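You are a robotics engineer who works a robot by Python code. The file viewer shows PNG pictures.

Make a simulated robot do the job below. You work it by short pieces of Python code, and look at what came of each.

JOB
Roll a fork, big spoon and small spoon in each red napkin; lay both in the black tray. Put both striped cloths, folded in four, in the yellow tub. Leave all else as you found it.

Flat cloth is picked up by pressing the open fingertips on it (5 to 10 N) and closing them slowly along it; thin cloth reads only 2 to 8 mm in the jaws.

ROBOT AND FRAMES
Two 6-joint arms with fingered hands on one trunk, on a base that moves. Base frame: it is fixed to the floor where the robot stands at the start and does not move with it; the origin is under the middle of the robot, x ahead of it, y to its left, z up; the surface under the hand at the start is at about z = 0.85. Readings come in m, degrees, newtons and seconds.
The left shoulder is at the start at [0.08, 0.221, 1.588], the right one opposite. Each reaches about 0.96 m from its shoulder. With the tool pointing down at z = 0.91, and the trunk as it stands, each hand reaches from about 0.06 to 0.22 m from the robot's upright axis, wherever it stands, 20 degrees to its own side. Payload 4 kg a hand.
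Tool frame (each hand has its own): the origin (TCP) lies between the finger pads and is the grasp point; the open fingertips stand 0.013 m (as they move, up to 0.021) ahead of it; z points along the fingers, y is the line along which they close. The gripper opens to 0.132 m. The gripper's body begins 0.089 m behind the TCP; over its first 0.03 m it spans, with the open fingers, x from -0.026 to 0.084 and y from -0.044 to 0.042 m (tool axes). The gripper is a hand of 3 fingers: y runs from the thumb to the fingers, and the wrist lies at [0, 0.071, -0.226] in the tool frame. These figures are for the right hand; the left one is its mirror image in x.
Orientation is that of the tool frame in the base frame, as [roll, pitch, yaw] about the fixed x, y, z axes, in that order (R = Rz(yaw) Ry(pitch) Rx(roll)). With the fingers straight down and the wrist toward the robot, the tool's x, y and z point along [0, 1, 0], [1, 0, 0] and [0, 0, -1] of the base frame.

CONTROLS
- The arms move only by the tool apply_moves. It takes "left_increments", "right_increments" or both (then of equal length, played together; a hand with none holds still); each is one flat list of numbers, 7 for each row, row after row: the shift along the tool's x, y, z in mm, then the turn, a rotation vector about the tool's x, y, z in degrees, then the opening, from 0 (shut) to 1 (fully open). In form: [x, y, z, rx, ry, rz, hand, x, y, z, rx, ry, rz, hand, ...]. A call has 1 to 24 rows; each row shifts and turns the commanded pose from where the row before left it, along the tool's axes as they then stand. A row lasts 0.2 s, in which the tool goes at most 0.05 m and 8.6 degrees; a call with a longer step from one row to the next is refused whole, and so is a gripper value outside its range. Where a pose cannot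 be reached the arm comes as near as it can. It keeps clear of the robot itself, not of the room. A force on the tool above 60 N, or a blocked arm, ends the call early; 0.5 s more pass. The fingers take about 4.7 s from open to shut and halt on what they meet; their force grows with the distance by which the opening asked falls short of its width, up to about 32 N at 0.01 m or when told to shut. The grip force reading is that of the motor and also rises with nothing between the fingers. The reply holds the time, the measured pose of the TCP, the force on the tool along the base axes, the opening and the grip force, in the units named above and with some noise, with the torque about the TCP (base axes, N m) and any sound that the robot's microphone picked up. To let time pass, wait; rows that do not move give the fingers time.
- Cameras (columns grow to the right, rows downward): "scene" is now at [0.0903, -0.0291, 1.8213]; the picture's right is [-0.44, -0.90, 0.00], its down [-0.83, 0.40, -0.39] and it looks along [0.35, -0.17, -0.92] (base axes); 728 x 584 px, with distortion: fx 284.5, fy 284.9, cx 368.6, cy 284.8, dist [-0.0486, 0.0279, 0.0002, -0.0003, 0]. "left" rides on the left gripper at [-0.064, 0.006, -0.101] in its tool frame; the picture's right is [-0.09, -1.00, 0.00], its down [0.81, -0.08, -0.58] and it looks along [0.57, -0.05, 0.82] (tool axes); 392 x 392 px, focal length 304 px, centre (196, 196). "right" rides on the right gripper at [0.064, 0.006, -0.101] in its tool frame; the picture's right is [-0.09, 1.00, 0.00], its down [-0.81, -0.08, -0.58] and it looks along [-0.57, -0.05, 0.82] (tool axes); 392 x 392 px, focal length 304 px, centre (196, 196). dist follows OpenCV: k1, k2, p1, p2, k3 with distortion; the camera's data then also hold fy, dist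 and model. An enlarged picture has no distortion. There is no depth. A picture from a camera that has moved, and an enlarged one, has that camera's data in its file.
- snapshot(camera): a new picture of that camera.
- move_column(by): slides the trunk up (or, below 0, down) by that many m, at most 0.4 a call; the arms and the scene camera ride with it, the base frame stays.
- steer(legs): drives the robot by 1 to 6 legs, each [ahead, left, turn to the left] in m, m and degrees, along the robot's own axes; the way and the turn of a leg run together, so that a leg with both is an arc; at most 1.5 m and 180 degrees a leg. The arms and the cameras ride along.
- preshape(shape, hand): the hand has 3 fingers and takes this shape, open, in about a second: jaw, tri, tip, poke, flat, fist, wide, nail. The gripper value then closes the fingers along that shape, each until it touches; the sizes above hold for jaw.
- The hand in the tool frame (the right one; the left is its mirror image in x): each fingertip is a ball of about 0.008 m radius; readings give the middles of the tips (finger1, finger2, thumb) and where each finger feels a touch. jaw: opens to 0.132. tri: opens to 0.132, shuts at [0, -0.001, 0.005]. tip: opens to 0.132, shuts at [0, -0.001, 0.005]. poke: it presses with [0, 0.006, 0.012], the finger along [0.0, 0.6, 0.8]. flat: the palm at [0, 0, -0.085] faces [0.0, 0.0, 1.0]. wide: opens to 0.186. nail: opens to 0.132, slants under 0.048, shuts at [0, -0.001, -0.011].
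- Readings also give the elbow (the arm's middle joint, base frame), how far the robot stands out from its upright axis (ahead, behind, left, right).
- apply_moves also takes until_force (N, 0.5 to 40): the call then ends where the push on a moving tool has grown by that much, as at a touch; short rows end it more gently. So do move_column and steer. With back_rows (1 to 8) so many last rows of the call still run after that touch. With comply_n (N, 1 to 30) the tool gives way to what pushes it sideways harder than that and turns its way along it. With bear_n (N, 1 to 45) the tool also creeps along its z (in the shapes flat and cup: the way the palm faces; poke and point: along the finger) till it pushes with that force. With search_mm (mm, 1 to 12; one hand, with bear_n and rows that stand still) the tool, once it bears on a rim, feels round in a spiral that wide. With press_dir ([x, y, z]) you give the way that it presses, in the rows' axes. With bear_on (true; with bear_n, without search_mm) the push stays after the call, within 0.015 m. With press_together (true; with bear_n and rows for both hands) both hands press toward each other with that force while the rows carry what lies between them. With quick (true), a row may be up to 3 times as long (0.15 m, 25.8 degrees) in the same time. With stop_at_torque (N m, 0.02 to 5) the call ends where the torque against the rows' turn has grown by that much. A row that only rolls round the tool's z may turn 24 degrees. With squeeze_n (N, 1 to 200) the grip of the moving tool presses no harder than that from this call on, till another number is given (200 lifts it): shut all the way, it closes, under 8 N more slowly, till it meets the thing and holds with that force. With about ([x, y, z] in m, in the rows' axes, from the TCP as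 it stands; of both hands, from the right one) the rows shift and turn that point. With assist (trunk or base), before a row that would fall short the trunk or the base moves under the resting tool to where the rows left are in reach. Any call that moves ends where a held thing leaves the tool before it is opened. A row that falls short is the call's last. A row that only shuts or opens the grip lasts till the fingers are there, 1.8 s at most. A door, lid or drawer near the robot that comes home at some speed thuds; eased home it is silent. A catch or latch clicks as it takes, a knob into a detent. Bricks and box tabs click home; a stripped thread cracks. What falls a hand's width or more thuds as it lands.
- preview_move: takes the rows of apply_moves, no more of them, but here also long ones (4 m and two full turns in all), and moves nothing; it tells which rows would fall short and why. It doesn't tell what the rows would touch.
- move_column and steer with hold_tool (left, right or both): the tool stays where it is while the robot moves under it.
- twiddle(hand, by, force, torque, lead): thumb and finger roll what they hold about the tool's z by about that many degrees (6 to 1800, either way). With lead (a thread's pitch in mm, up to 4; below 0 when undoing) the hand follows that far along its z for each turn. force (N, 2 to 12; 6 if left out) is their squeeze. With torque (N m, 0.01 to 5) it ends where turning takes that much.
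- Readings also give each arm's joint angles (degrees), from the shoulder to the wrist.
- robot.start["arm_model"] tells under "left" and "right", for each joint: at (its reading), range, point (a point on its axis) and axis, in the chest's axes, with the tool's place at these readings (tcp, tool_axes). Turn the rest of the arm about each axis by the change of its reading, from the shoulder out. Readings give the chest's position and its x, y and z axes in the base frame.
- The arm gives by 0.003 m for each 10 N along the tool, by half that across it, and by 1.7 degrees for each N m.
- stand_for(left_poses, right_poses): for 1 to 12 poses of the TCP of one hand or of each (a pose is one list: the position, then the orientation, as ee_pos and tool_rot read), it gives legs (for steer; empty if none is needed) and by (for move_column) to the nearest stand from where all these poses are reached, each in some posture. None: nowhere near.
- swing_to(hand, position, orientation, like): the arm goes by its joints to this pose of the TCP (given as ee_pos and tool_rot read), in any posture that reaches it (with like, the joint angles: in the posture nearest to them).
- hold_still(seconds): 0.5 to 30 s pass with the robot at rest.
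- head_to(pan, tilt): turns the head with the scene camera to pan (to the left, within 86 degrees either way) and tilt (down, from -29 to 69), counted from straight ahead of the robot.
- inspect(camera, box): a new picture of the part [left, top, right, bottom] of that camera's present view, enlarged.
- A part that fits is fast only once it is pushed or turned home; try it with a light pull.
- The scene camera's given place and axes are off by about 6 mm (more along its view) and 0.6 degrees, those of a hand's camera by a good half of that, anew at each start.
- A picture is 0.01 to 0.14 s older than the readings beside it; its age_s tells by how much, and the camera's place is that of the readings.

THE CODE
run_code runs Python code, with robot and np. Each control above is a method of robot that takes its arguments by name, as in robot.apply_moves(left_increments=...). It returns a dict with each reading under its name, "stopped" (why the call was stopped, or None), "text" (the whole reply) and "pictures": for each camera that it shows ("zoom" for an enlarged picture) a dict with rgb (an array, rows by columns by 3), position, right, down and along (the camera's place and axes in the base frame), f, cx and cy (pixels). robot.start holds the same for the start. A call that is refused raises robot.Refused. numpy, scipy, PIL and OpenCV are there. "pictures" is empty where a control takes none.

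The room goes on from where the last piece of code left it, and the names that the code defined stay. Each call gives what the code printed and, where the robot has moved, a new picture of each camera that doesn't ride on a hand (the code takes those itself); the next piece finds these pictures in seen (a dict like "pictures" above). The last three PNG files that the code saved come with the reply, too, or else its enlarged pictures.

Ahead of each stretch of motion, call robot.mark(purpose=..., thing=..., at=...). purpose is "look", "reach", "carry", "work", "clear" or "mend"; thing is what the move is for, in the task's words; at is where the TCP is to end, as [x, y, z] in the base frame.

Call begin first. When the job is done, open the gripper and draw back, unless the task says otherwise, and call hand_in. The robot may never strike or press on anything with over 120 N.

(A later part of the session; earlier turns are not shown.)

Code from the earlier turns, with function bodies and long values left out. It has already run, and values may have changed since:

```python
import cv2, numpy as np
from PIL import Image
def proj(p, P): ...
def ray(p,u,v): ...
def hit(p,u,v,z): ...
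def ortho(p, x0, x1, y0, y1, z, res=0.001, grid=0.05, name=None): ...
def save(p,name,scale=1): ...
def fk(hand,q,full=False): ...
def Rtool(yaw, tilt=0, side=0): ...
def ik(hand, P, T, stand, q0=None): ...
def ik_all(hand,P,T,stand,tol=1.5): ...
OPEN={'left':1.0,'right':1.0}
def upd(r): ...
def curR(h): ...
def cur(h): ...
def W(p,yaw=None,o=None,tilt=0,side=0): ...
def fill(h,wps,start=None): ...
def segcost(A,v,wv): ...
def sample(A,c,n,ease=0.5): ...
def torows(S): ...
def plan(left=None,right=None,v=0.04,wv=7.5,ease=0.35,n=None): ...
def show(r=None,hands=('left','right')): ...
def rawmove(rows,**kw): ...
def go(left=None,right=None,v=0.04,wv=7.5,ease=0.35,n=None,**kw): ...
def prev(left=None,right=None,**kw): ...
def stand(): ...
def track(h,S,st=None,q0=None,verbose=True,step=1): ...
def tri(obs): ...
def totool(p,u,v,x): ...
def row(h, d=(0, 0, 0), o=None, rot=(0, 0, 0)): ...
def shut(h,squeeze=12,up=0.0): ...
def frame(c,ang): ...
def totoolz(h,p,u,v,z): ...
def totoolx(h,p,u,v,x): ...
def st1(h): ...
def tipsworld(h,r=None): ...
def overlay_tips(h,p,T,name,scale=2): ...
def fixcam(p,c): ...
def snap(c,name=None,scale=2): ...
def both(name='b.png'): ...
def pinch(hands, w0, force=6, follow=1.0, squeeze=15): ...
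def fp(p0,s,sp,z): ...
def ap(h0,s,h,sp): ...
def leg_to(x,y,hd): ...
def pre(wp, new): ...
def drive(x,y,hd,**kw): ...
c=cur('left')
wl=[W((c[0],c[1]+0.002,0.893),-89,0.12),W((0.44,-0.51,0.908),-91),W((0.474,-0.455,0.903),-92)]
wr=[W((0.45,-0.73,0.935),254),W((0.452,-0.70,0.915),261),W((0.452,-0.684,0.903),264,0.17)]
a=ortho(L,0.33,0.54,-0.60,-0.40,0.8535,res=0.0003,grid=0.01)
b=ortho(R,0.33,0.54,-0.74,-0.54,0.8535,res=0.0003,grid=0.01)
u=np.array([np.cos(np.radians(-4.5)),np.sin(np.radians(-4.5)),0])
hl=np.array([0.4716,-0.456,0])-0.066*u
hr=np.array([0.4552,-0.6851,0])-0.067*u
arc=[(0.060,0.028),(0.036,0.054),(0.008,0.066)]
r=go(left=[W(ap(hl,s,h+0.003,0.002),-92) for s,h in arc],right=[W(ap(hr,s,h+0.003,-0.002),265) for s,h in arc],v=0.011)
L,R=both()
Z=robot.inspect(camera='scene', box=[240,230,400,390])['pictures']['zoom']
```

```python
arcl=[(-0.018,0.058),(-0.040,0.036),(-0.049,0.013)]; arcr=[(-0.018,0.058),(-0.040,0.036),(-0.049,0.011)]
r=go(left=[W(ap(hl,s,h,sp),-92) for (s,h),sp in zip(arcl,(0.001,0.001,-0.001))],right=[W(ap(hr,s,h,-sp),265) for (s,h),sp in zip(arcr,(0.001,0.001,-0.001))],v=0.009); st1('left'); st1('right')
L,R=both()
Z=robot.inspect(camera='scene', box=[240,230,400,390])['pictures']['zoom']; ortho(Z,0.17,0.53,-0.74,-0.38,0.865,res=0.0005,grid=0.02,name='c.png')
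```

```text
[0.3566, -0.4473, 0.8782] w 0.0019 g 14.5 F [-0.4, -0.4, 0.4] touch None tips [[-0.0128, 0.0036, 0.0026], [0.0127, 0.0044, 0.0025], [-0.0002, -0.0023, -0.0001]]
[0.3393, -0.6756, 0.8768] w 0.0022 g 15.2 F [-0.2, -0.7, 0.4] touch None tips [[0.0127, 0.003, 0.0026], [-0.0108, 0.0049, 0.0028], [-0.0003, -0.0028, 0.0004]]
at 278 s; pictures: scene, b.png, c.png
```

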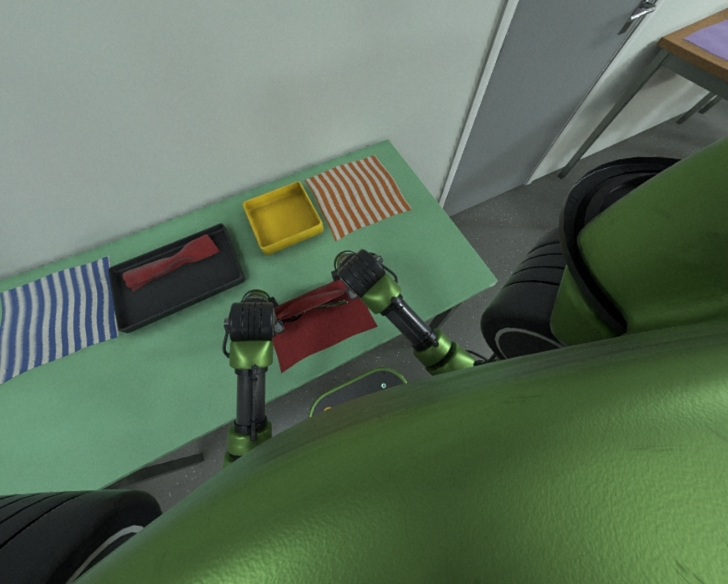

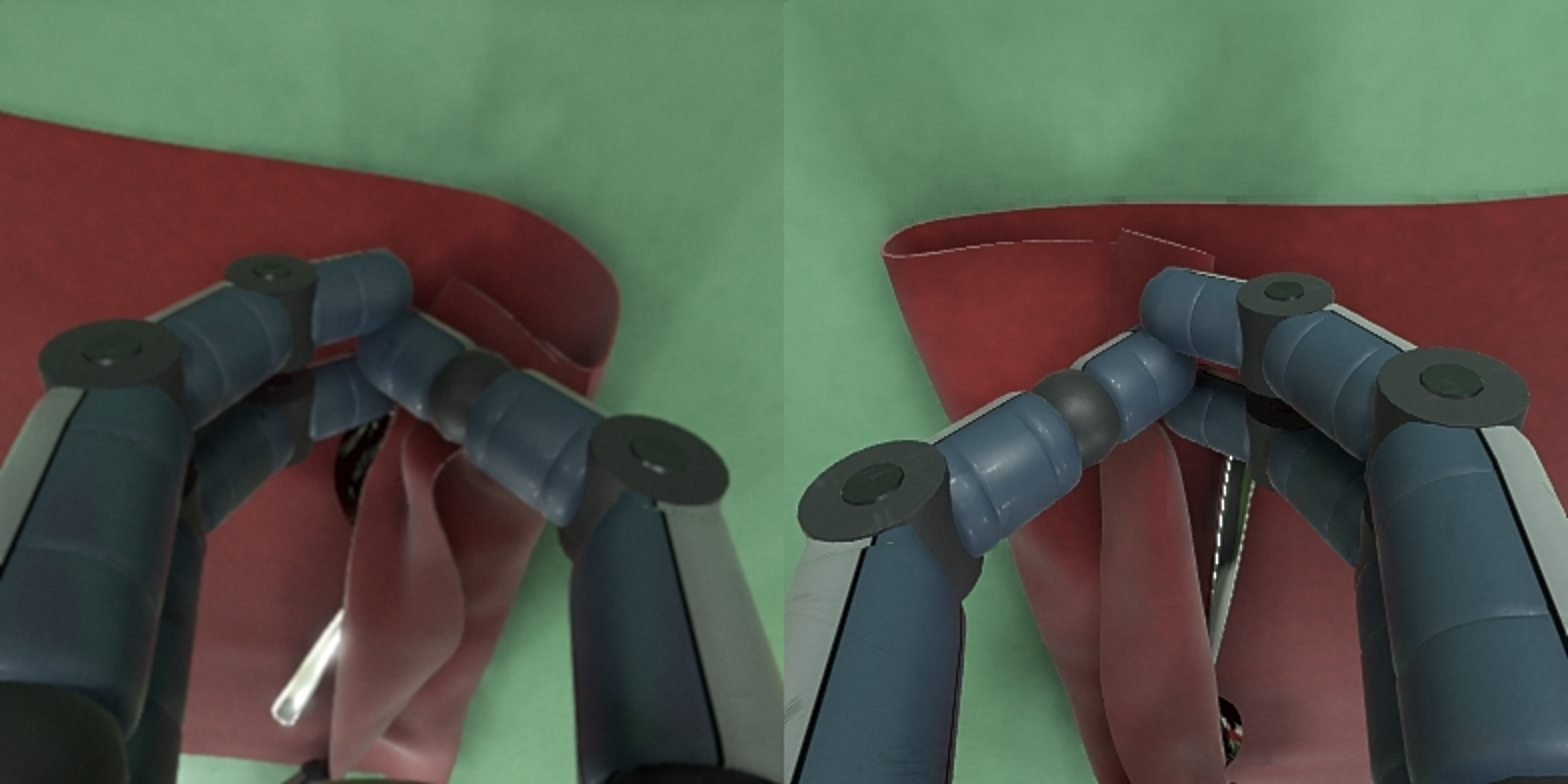

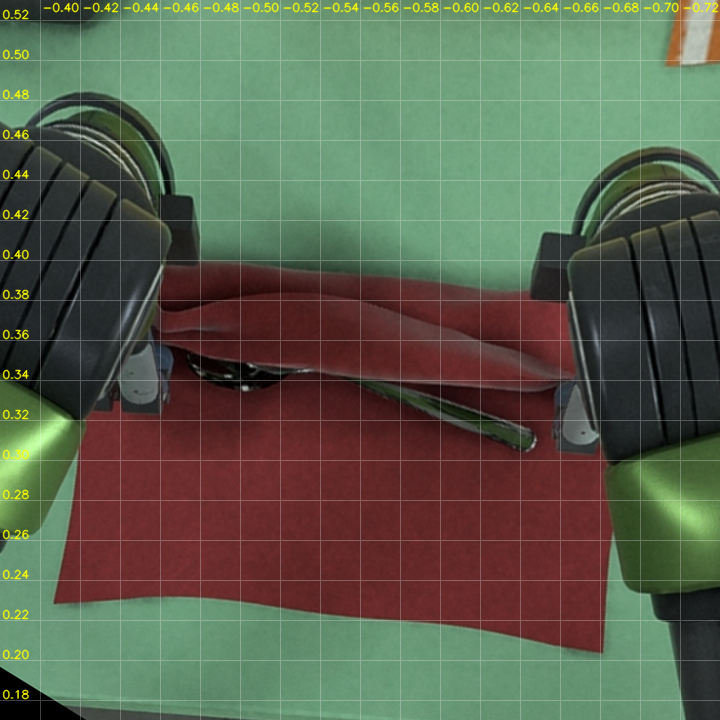

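```python
robot.mark(purpose='clear',thing='red napkin',at=[0.34,-0.44,0.90])
r=rawmove({'left':np.array([[0,3,0,0,0,0,0.08],[0,3,0,0,0,0,0.14],[0,0,0,0,0,0,0.14]]),'right':np.array([[0,3,0,0,0,0,0.08],[0,3,0,0,0,0,0.14],[0,0,0,0,0,0,0.14]])})
cl=cur('left'); cr=cur('right')
robot.mark(purpose='reach',thing='red napkin, near edge',at=[0.27,-0.436,0.868])
wl=[W((cl[0]-0.003,cl[1]+0.001,0.897),-92,0.165),W((0.31,-0.44,0.905),-91),W((0.269,-0.435,0.893),-90)]
wr=[W((cr[0]-0.003,cr[1]-0.001,0.897),265,0.165),W((0.29,-0.668,0.905),263),W((0.246,-0.660,0.893),261)]
S,rows=plan(left=wl,right=wr,v=0.016)
e1,Q=track('left',S['left'][::2],verbose=False); e2,Q2=track('right',S['right'][::2],verbose=False); print(e1,e2)
r=rawmove(rows); show(r)
L,R=both()
a=ortho(L,0.19,0.43,-0.58,-0.38,0.8535,res=0.0003,grid=0.01); b=ortho(R,0.19,0.43,-0.72,-0.52,0.8535,res=0.0003,grid=0.01)
Image.fromarray(np.hstack([a,b])).save('a.png')
Z=robot.inspect(camera='scene', box=[240,230,400,390])['pictures']['zoom']; ortho(Z,0.17,0.53,-0.74,-0.38,0.862,res=0.0005,grid=0.02,name='c.png')
```

```text
2.5378208190236304e-12 2.574072754261295e-12
t 281.3 stopped: None | base [-0.0379, -0.5168, -5.9] chest z 1.3793
  left [ 0.2689 -0.4351  0.893 ] [-90.1  -0.1  -0. ] w 0.0205 g 0.0 F [0.4, -0.4, 0.4] q [-38.0, -29.0, 0.0, 139.7, -26.8, -80.4, -139.2]
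  right [ 0.245  -0.6607  0.8933] [261.3  -0.1   0.3] w 0.0223 g 0.0 F [0.0, 0.0, 0.0] q [-38.0, -29.3, 0.0, 139.9, -25.6, -79.5, -141.5]
at 283 s; pictures: scene, b.png, a.png, c.png
```

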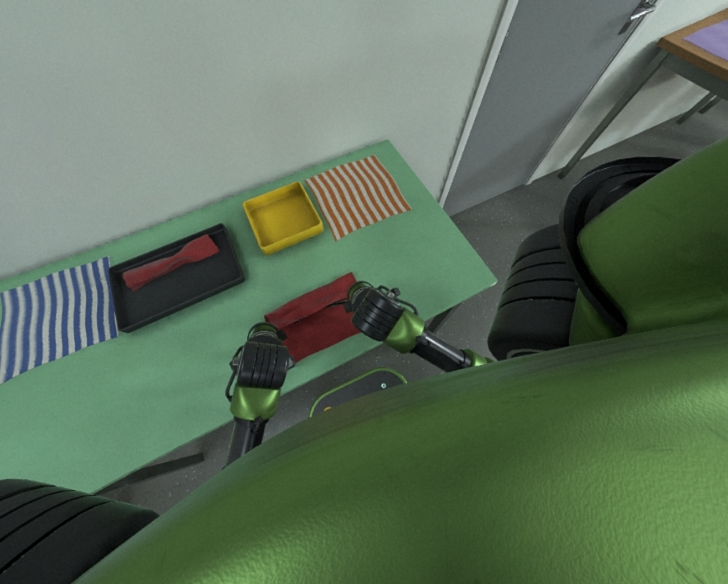

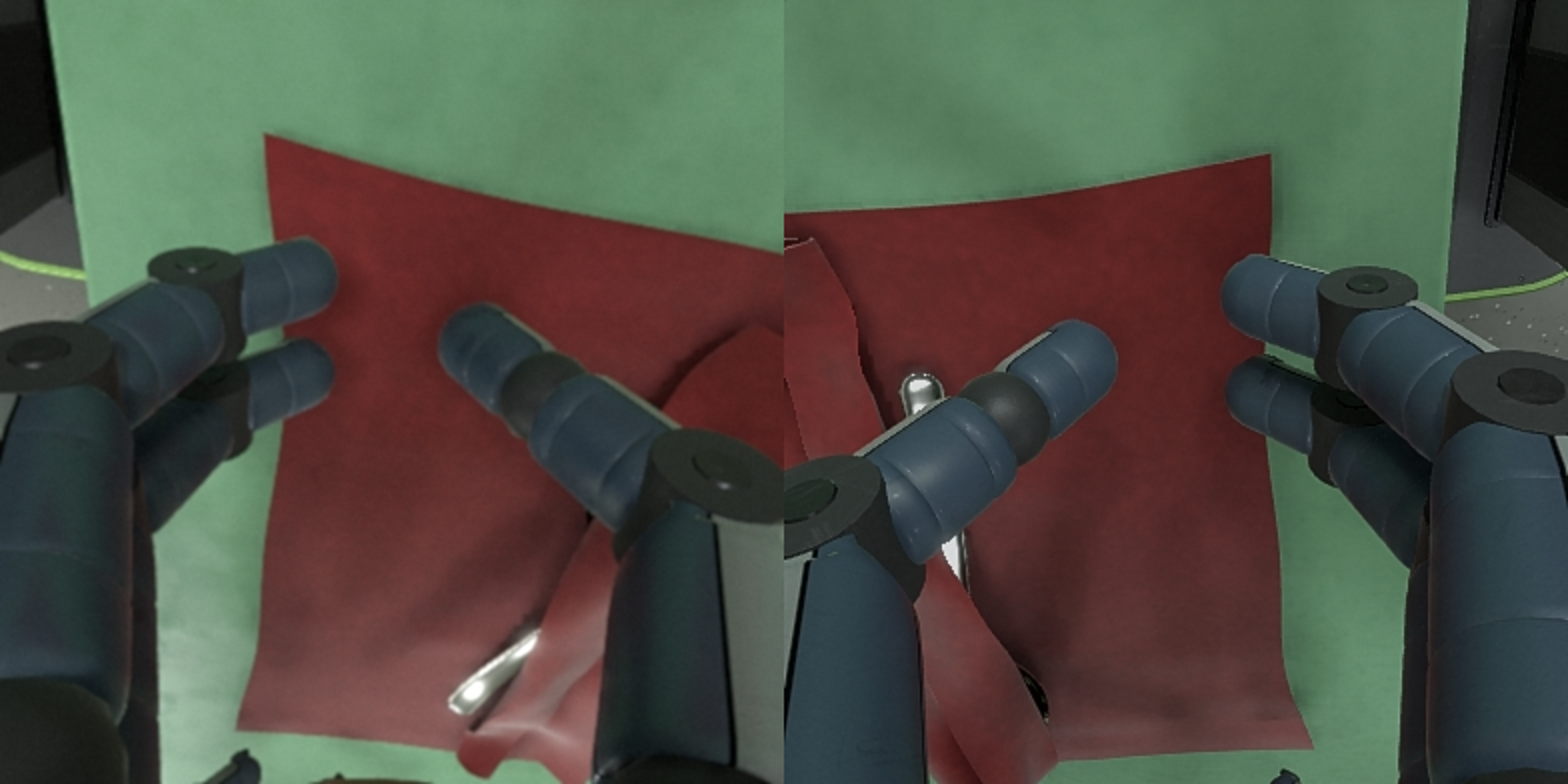

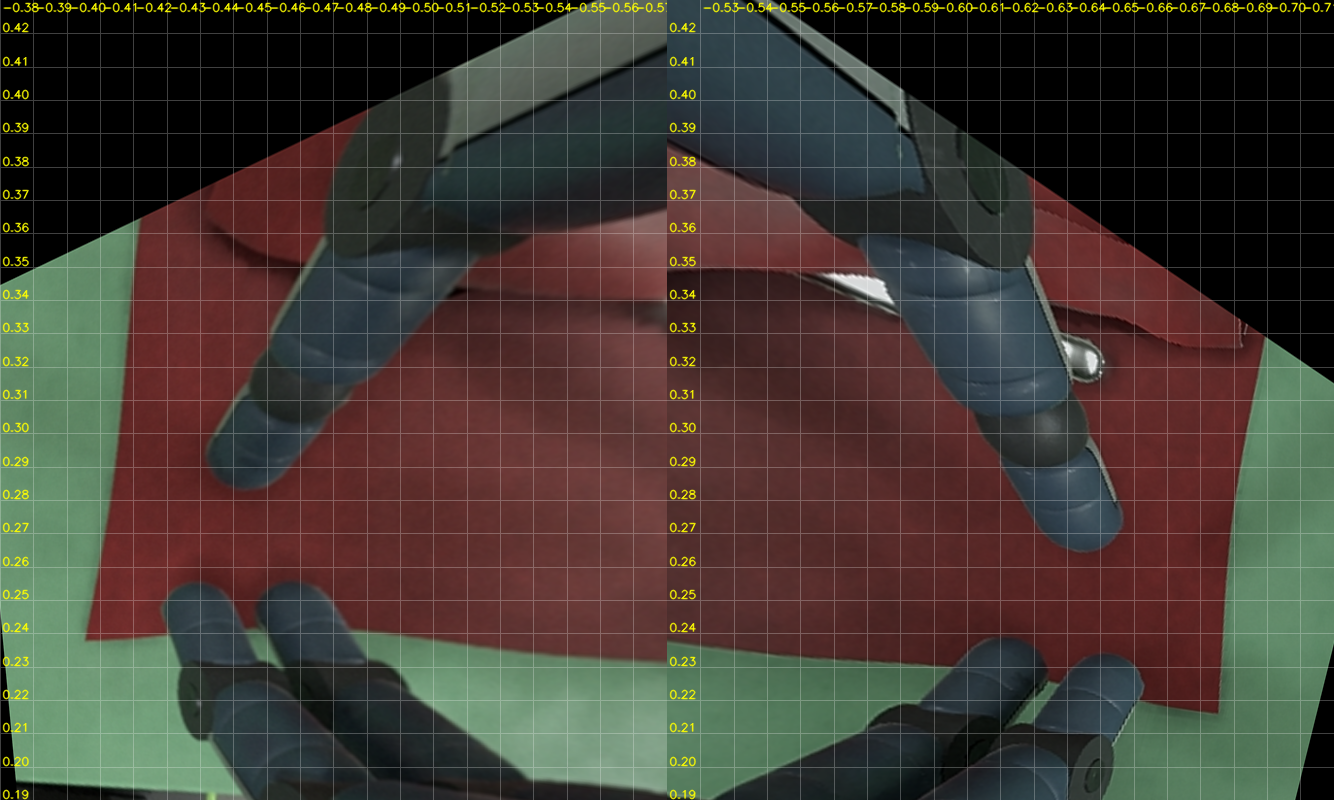

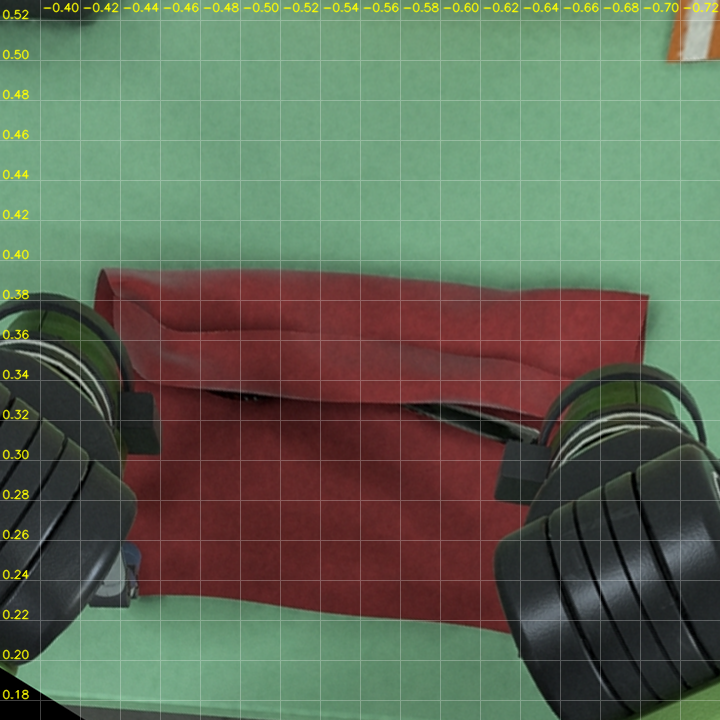

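```python
robot.mark(purpose='work',thing='red napkin, pinch up near edge',at=[0.27,-0.433,0.863])
r=go(left=[W((0.2668,-0.433,0.880),-88,0.18),W((0.2668,-0.433,0.867),-88,0.18)],right=[W((0.2462,-0.663,0.880),261,0.18),W((0.2462,-0.663,0.867),261,0.18)],v=0.008); st1('left'); st1('right')
both('a.png')
r=pinch(['left','right'],0.0235,force=8,follow=-0.5)
L,R=both()
```

```text
[0.2665, -0.4332, 0.8671] w 0.022 g 0.1 F [0.2, -0.4, 0.6] touch None tips [[-0.0119, 0.0201, 0.0056], [0.012, 0.0189, 0.0047], [0.0001, -0.0213, 0.0048]]
[0.2464, -0.6624, 0.8669] w 0.0239 g 0.1 F [-0.2, 0.6, 0.6] touch None tips [[0.0116, 0.0197, 0.0051], [-0.0123, 0.02, 0.0049], [0.0003, -0.0208, 0.0041]]
[0.2704, -0.4335, 0.8621] w 0.0077 g 15.1 F [-2.4, -1.2, 8.0] touch None tips [[-0.0123, 0.0061, 0.002], [0.0123, 0.0055, 0.0023], [-0.0001, -0.0063, 0.0013]]
[0.2507, -0.6633, 0.8624] w 0.0047 g 15.1 F [-2.7, 2.2, 7.7] touch None tips [[0.0118, 0.0049, 0.0026], [-0.0119, 0.0059, 0.0029], [0.0001, -0.0056, 0.0022]]
at 288 s; pictures: scene, a.png, b.png
```

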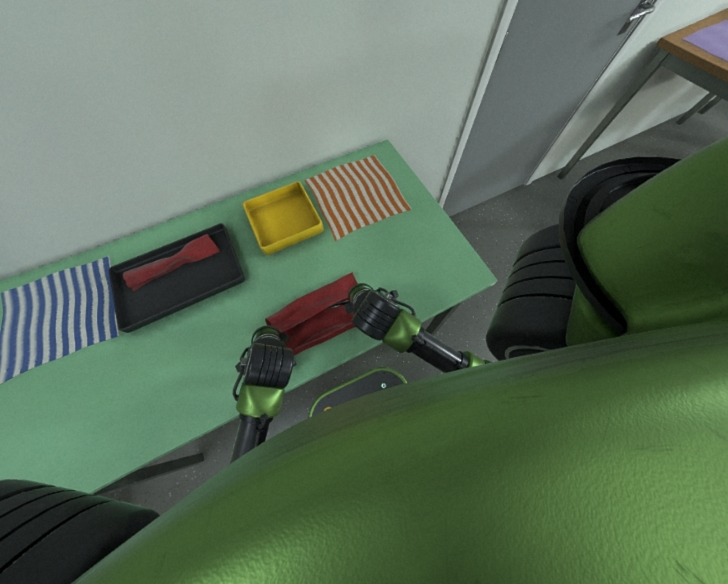

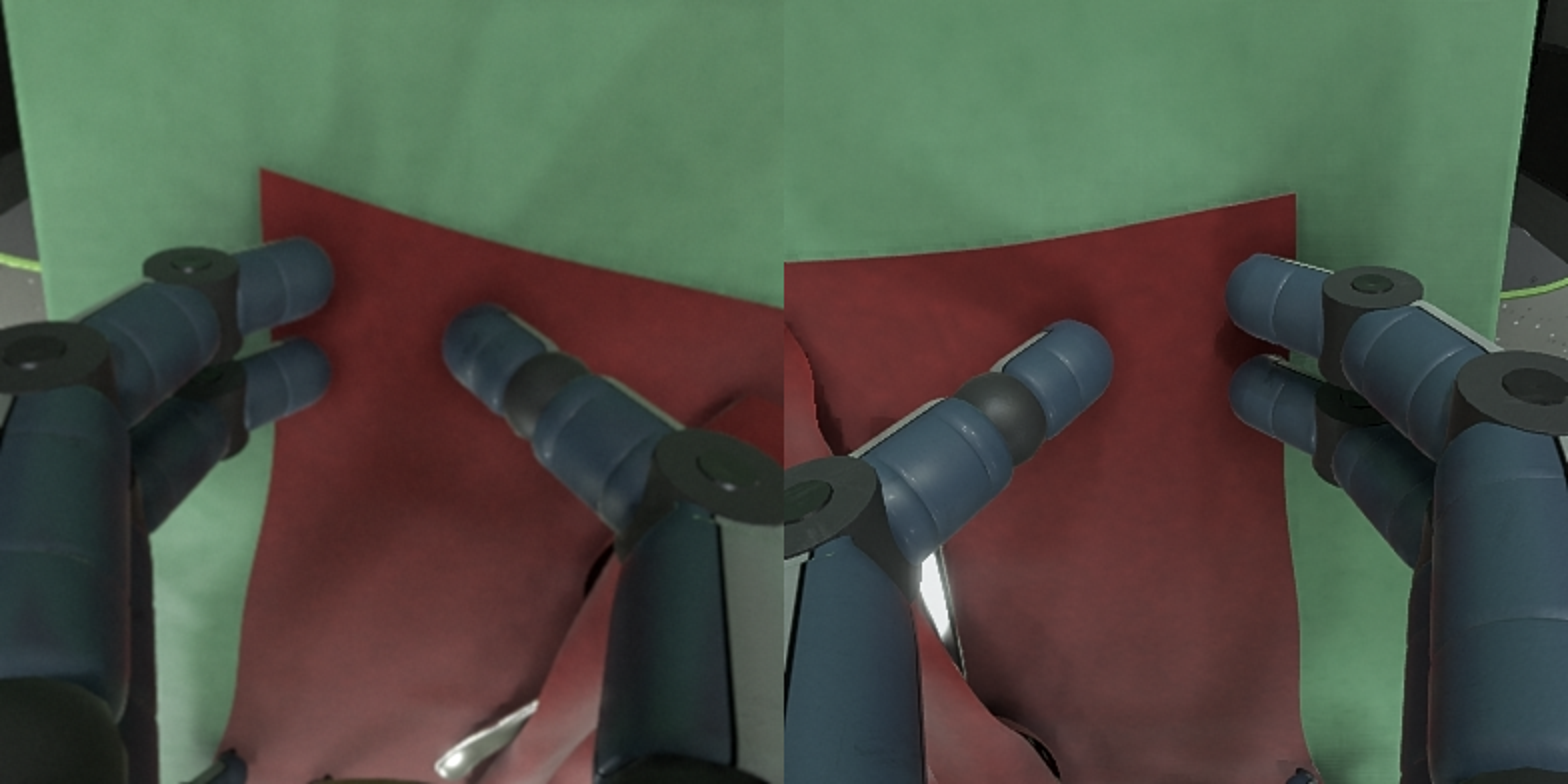

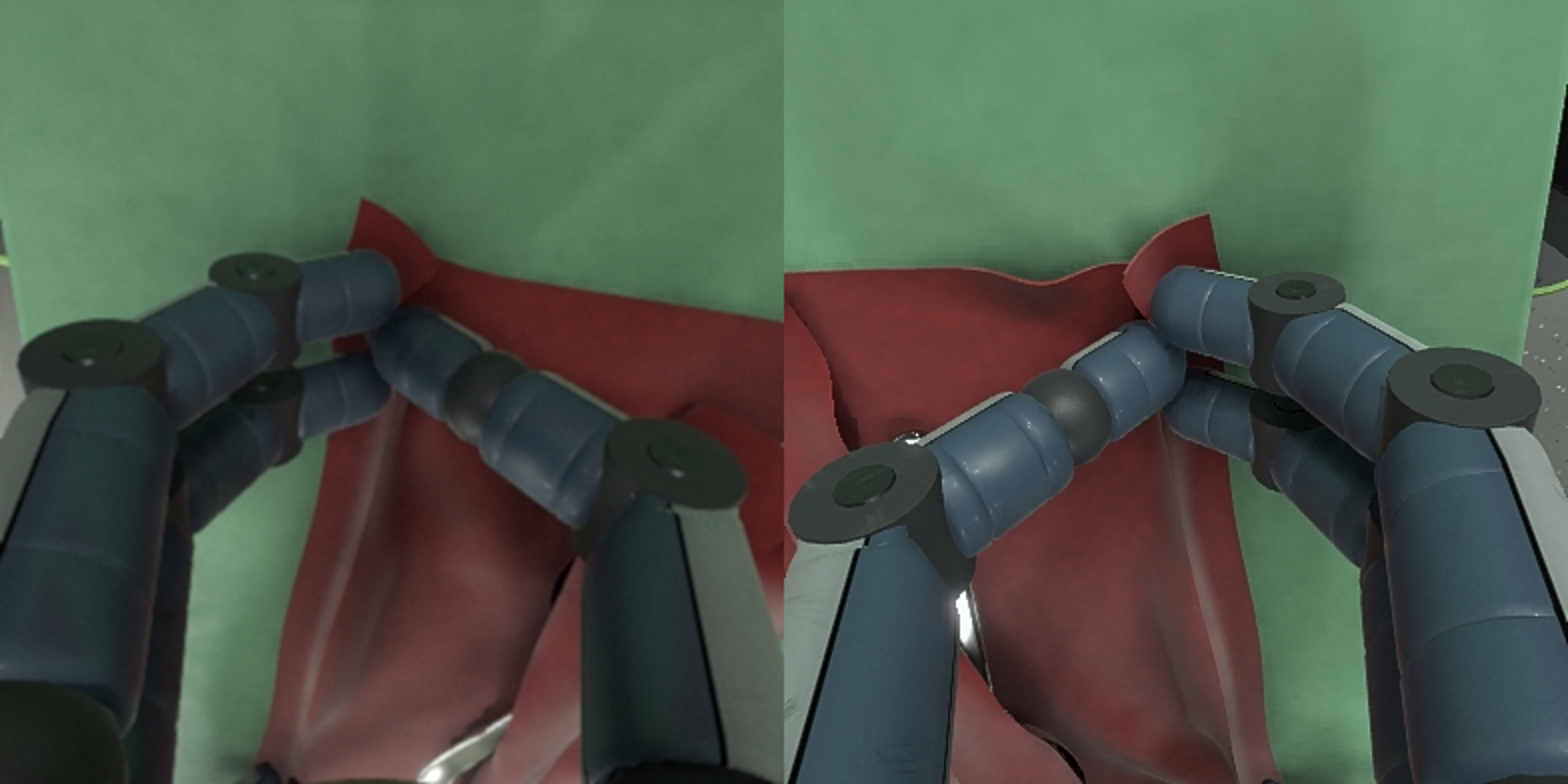

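```python
robot.mark(purpose='work',thing='red napkin, wind over the bundle',at=[0.465,-0.448,0.875])
hl=np.array([0.2704,-0.4335,0])+0.104*u; hr=np.array([0.2507,-0.6633,0])+0.104*u
arc=[(-0.096,0.030),(-0.066,0.070),(-0.030,0.095),(0.0,0.102)]
wl=[W(ap(hl,s,h,0.001),-91) for s,h in arc]; wr=[W(ap(hr,s,h,-0.001),263) for s,h in arc]
S,rows=plan(left=wl,right=wr,v=0.012)
e1,Q=track('left',S['left'],verbose=False); e2,Q2=track('right',S['right'],verbose=False); print(e1,e2,Q[:,3].max(),Q2[:,3].max())
if max(e1,e2)<3:
    r=rawmove(rows); st1('left'); st1('right')
    L,R=both()
    Z=robot.inspect(camera='scene', box=[240,230,400,390])['pictures']['zoom']; ortho(Z,0.17,0.53,-0.74,-0.38,0.862,res=0.0005,grid=0.02,name='c.png')
```

```text
1.2849642931610176e-11 1.1448949787945663e-10 142.17049051175493 141.81495694464635
[0.3775, -0.4407, 0.9641] w 0.0062 g 15.5 F [-1.1, -2.6, -0.5] touch None tips [[-0.0113, 0.006, 0.003], [0.0115, 0.0067, 0.0035], [-0.0001, -0.0063, 0.0013]]
[0.3558, -0.6721, 0.9644] w 0.0043 g 15.1 F [-0.3, 1.9, -0.1] touch None tips [[0.0118, 0.0049, 0.0026], [-0.0119, 0.0059, 0.0029], [0.0001, -0.0056, 0.0022]]
at 293 s; pictures: scene, b.png, c.png
```

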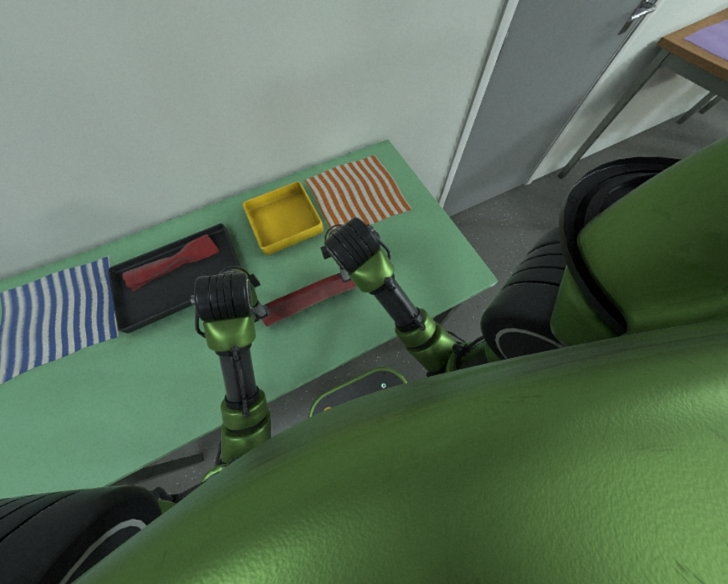

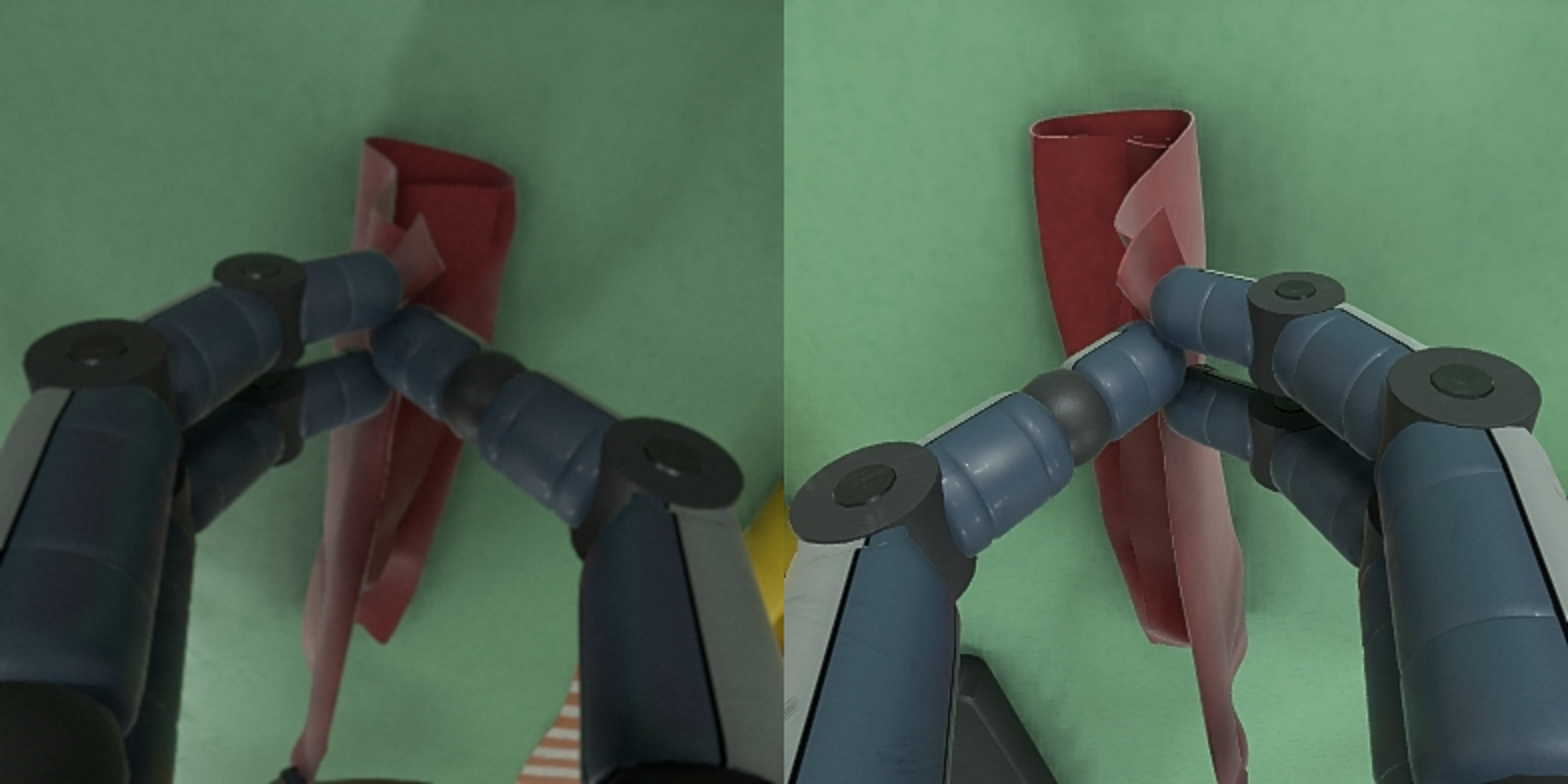

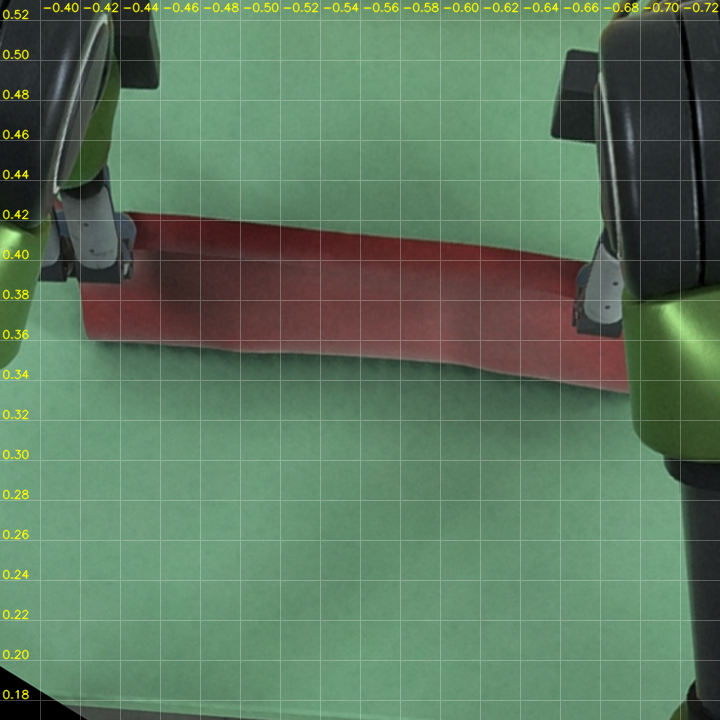

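```python
for nm,p,uu,vv in (('R far',R,1032-784,128),('R near',R,1195-784,118),('L near',L,365,143),('L far',L,515,182)):
    print(nm,hit(p,uu/2,vv/2,0.860))
arc=[(0.035,0.092,8),(0.068,0.062,18),(0.086,0.032,27),(0.094,0.010,30)]
wl=[W(ap(hl,s,h,0.001),-91,tilt=t) for s,h,t in arc]; wr=[W(ap(hr,s-0.004,h,-0.001),263,tilt=t) for s,h,t in arc]
S,rows=plan(left=wl,right=wr,v=0.011)
e1,Q=track('left',S['left'][::2],verbose=False); e2,Q2=track('right',S['right'][::2],verbose=False); print(e1,e2,Q[:,6].min(),Q2[:,6].min())
if max(e1,e2)<3:
    r=rawmove(rows); st1('left'); st1('right')
    L,R=both()
    Z=robot.inspect(camera='scene', box=[240,230,400,390])['pictures']['zoom']; ortho(Z,0.27,0.53,-0.74,-0.38,0.862,res=0.0004,grid=0.02,name='c.png')
```

```text
R far [ 0.3951 -0.7035  0.86  ]
R near [ 0.3441 -0.6955  0.86  ]
L near [ 0.3667 -0.4257  0.86  ]
L far [ 0.4174 -0.4342  0.86  ]
8.776556943188968e-12 7.289925233601137e-12 -164.2798520426687 -166.28472037368482
[0.4673, -0.448, 0.8755] w 0.0062 g 14.6 F [0.2, -1.6, 0.9] touch None tips [[-0.0113, 0.006, 0.003], [0.0115, 0.0067, 0.0035], [-0.0001, -0.0063, 0.0013]]
[0.4441, -0.6797, 0.8753] w 0.0043 g 15.3 F [-0.5, 2.6, -0.5] touch None tips [[0.0118, 0.0049, 0.0026], [-0.0119, 0.0059, 0.0029], [0.0001, -0.0056, 0.0022]]
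at 296 s; pictures: scene, b.png, c.png
```

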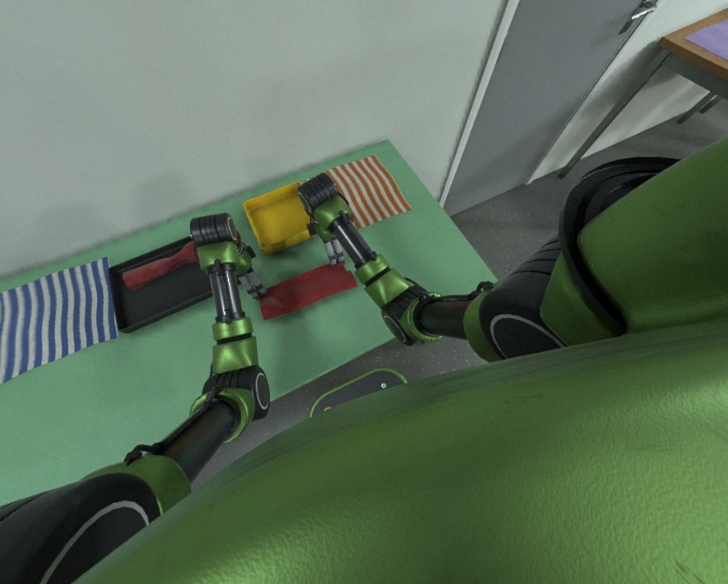

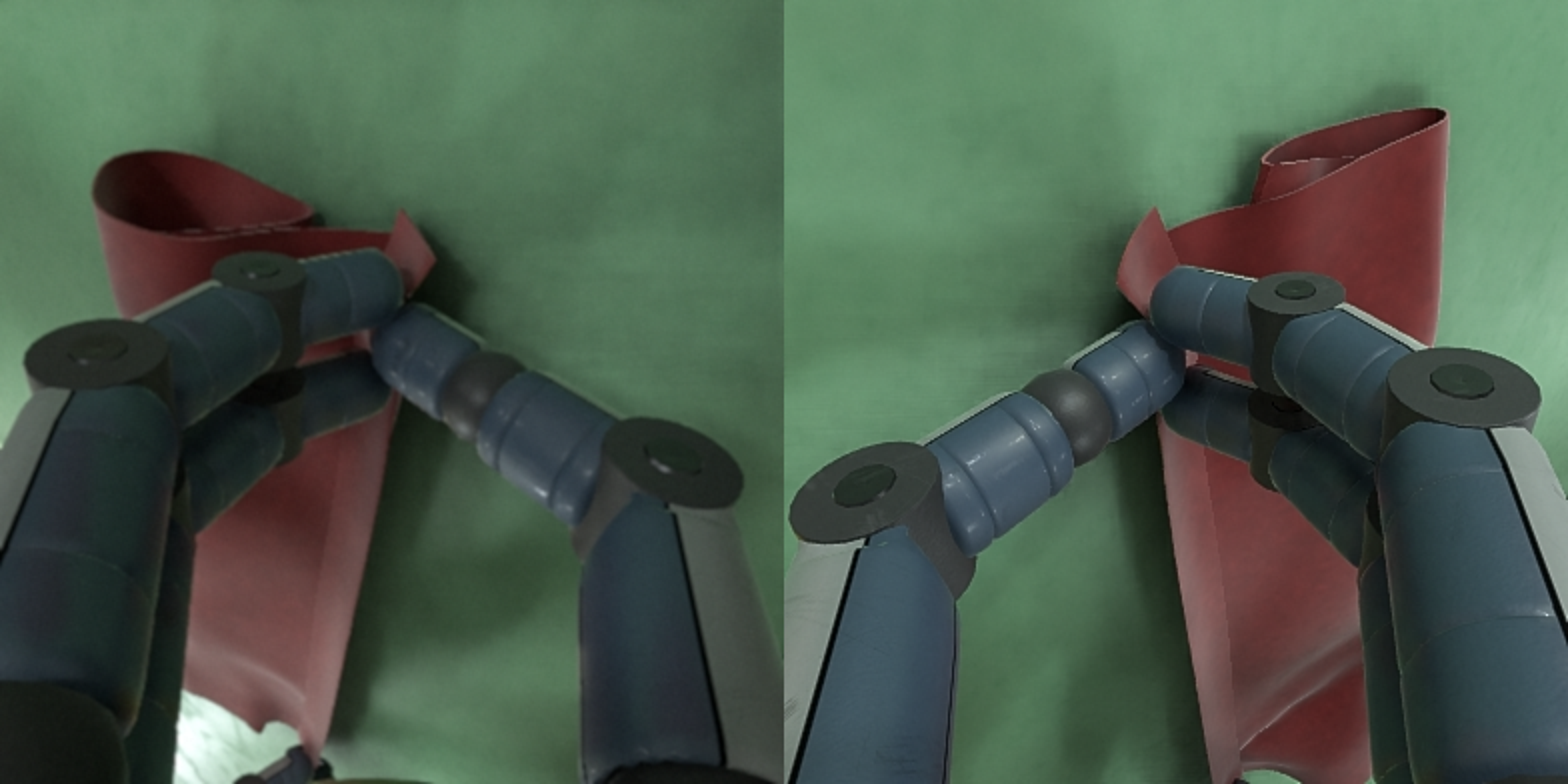

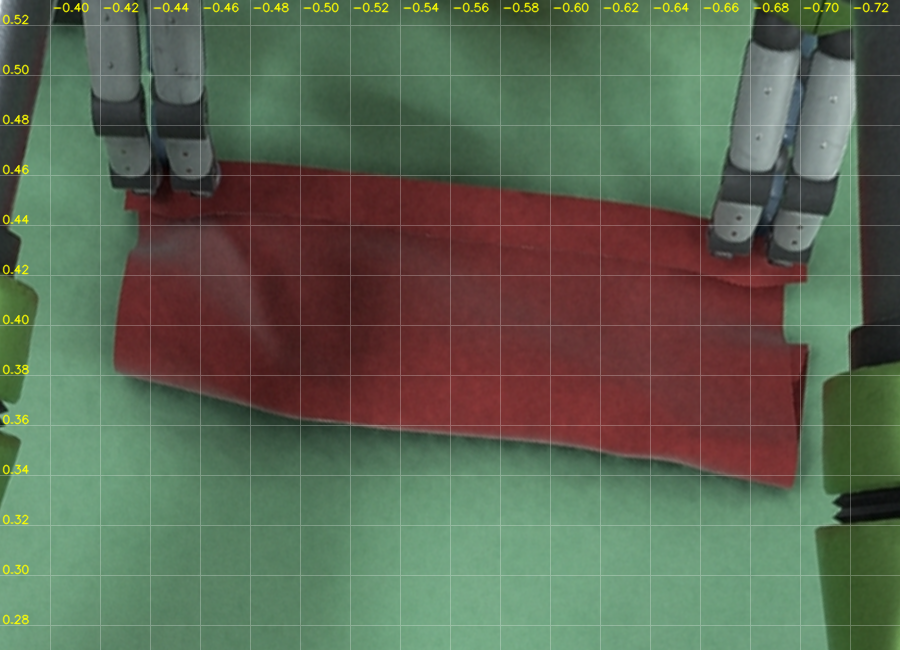

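```python
import inspect as _i
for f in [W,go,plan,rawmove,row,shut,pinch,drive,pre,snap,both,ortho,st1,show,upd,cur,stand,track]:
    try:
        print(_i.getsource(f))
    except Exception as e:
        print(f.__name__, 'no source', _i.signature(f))
print(OPEN)
L,R=both('now')
S=snap('scene','scene_now')
```

```text
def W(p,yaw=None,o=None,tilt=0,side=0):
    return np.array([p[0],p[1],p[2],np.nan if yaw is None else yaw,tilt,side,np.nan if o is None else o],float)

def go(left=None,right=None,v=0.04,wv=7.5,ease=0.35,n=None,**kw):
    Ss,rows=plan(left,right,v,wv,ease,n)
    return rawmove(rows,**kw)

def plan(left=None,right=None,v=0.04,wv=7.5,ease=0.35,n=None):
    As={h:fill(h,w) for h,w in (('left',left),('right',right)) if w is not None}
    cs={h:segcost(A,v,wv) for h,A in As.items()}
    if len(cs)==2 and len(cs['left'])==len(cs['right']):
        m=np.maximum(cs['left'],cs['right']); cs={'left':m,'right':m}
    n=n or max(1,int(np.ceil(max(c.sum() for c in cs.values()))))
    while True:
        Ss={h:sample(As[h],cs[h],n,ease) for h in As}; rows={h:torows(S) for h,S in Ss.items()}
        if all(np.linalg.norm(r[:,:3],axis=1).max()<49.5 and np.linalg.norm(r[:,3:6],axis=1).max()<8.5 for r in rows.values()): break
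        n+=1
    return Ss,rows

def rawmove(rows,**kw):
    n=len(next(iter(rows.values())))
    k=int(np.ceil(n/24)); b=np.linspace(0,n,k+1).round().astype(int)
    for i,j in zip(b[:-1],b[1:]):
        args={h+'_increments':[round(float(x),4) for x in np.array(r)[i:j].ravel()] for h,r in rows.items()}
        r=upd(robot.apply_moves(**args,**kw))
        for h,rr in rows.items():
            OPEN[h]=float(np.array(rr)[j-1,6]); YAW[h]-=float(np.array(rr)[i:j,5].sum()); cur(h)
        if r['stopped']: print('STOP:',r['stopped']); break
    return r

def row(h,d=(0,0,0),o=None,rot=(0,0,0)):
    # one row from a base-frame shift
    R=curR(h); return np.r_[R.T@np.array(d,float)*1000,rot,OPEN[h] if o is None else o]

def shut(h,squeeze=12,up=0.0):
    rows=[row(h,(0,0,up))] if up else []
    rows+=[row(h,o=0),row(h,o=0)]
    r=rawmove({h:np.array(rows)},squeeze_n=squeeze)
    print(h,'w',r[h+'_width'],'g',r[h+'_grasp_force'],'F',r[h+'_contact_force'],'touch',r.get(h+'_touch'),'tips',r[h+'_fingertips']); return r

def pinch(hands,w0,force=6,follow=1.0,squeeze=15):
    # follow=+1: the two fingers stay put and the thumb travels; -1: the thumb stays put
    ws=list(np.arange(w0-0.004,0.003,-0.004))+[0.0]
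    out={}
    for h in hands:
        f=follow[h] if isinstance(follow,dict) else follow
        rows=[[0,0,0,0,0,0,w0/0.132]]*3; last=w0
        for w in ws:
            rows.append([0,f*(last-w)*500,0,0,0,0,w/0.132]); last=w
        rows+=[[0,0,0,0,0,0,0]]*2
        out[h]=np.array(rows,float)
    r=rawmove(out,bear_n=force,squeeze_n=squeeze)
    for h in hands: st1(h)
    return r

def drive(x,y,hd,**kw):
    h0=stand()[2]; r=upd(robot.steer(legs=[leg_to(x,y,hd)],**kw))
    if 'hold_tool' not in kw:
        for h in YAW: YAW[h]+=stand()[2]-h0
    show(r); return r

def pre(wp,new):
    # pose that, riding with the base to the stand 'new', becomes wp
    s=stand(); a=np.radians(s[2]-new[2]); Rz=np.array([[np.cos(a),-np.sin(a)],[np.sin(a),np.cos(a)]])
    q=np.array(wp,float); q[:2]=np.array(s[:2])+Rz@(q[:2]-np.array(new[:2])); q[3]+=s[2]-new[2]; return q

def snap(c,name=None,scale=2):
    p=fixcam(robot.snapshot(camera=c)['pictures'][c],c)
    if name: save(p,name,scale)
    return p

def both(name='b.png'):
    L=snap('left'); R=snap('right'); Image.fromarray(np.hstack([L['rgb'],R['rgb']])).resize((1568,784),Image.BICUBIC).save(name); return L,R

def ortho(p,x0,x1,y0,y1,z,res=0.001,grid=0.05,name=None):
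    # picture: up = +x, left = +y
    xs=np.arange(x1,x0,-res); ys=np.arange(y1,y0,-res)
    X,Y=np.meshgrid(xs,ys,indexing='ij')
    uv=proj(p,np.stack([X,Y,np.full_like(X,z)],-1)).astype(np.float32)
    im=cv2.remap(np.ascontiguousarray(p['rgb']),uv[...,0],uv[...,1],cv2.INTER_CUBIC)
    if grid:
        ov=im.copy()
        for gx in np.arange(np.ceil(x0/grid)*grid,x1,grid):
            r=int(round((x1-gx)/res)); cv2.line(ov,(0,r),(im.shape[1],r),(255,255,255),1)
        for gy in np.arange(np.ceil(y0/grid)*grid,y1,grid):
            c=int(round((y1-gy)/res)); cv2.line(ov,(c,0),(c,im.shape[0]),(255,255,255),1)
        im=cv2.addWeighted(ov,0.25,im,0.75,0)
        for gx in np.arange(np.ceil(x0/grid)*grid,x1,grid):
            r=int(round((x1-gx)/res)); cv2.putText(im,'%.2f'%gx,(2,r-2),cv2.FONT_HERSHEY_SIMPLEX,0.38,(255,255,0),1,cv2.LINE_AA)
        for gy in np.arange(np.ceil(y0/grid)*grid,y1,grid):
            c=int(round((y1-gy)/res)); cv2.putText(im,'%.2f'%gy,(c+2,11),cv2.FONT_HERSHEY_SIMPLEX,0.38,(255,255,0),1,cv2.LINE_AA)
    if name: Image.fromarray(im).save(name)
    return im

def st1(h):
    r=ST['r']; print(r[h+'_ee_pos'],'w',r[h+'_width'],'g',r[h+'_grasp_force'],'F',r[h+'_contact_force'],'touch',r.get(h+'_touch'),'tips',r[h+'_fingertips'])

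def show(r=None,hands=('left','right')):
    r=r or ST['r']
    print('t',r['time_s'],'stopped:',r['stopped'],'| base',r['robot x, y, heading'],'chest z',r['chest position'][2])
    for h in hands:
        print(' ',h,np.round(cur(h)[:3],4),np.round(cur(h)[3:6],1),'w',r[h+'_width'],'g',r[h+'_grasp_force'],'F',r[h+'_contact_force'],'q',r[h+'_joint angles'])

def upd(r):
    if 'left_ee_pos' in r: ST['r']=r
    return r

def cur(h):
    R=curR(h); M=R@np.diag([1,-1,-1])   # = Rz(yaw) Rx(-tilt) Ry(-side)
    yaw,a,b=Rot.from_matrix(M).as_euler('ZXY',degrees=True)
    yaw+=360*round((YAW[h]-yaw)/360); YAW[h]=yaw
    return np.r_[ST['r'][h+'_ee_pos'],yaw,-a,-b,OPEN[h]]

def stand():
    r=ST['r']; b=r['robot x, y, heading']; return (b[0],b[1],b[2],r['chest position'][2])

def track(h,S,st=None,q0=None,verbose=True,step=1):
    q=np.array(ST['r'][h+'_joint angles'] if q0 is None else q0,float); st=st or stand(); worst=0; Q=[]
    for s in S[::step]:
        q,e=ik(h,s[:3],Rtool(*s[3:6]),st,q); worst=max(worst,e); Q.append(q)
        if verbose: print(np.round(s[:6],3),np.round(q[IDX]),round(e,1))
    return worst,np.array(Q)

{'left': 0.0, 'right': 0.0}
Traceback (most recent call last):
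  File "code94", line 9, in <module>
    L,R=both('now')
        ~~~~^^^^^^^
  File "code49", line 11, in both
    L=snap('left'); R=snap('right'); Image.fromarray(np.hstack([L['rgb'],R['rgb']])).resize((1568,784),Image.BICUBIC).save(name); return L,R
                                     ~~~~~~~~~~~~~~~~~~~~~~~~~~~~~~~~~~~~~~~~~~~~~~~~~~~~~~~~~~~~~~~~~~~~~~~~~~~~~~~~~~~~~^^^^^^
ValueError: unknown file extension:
at 296 s; pictures: none, as the robot has not moved
```

```python
L,R=both('now.png')
S=snap('scene','scene_now.png')
show()
```

```text
t 296.1 stopped: None | base [-0.0379, -0.5168, -5.9] chest z 1.3793
  left [ 0.4673 -0.448   0.8755] [-91.2  29.6   0.1] w 0.0062 g 14.6 F [0.2, -1.6, 0.9] q [-11.7, 15.6, 0.0, 94.1, -2.9, -99.5, -164.5]
  right [ 0.4441 -0.6797  0.8753] [263.2  29.7  -0.2] w 0.0043 g 15.3 F [-0.5, 2.6, -0.5] q [-13.0, 16.1, 0.0, 93.4, -2.4, -99.3, -166.4]
at 296 s; pictures: now.png, scene_now.png
```

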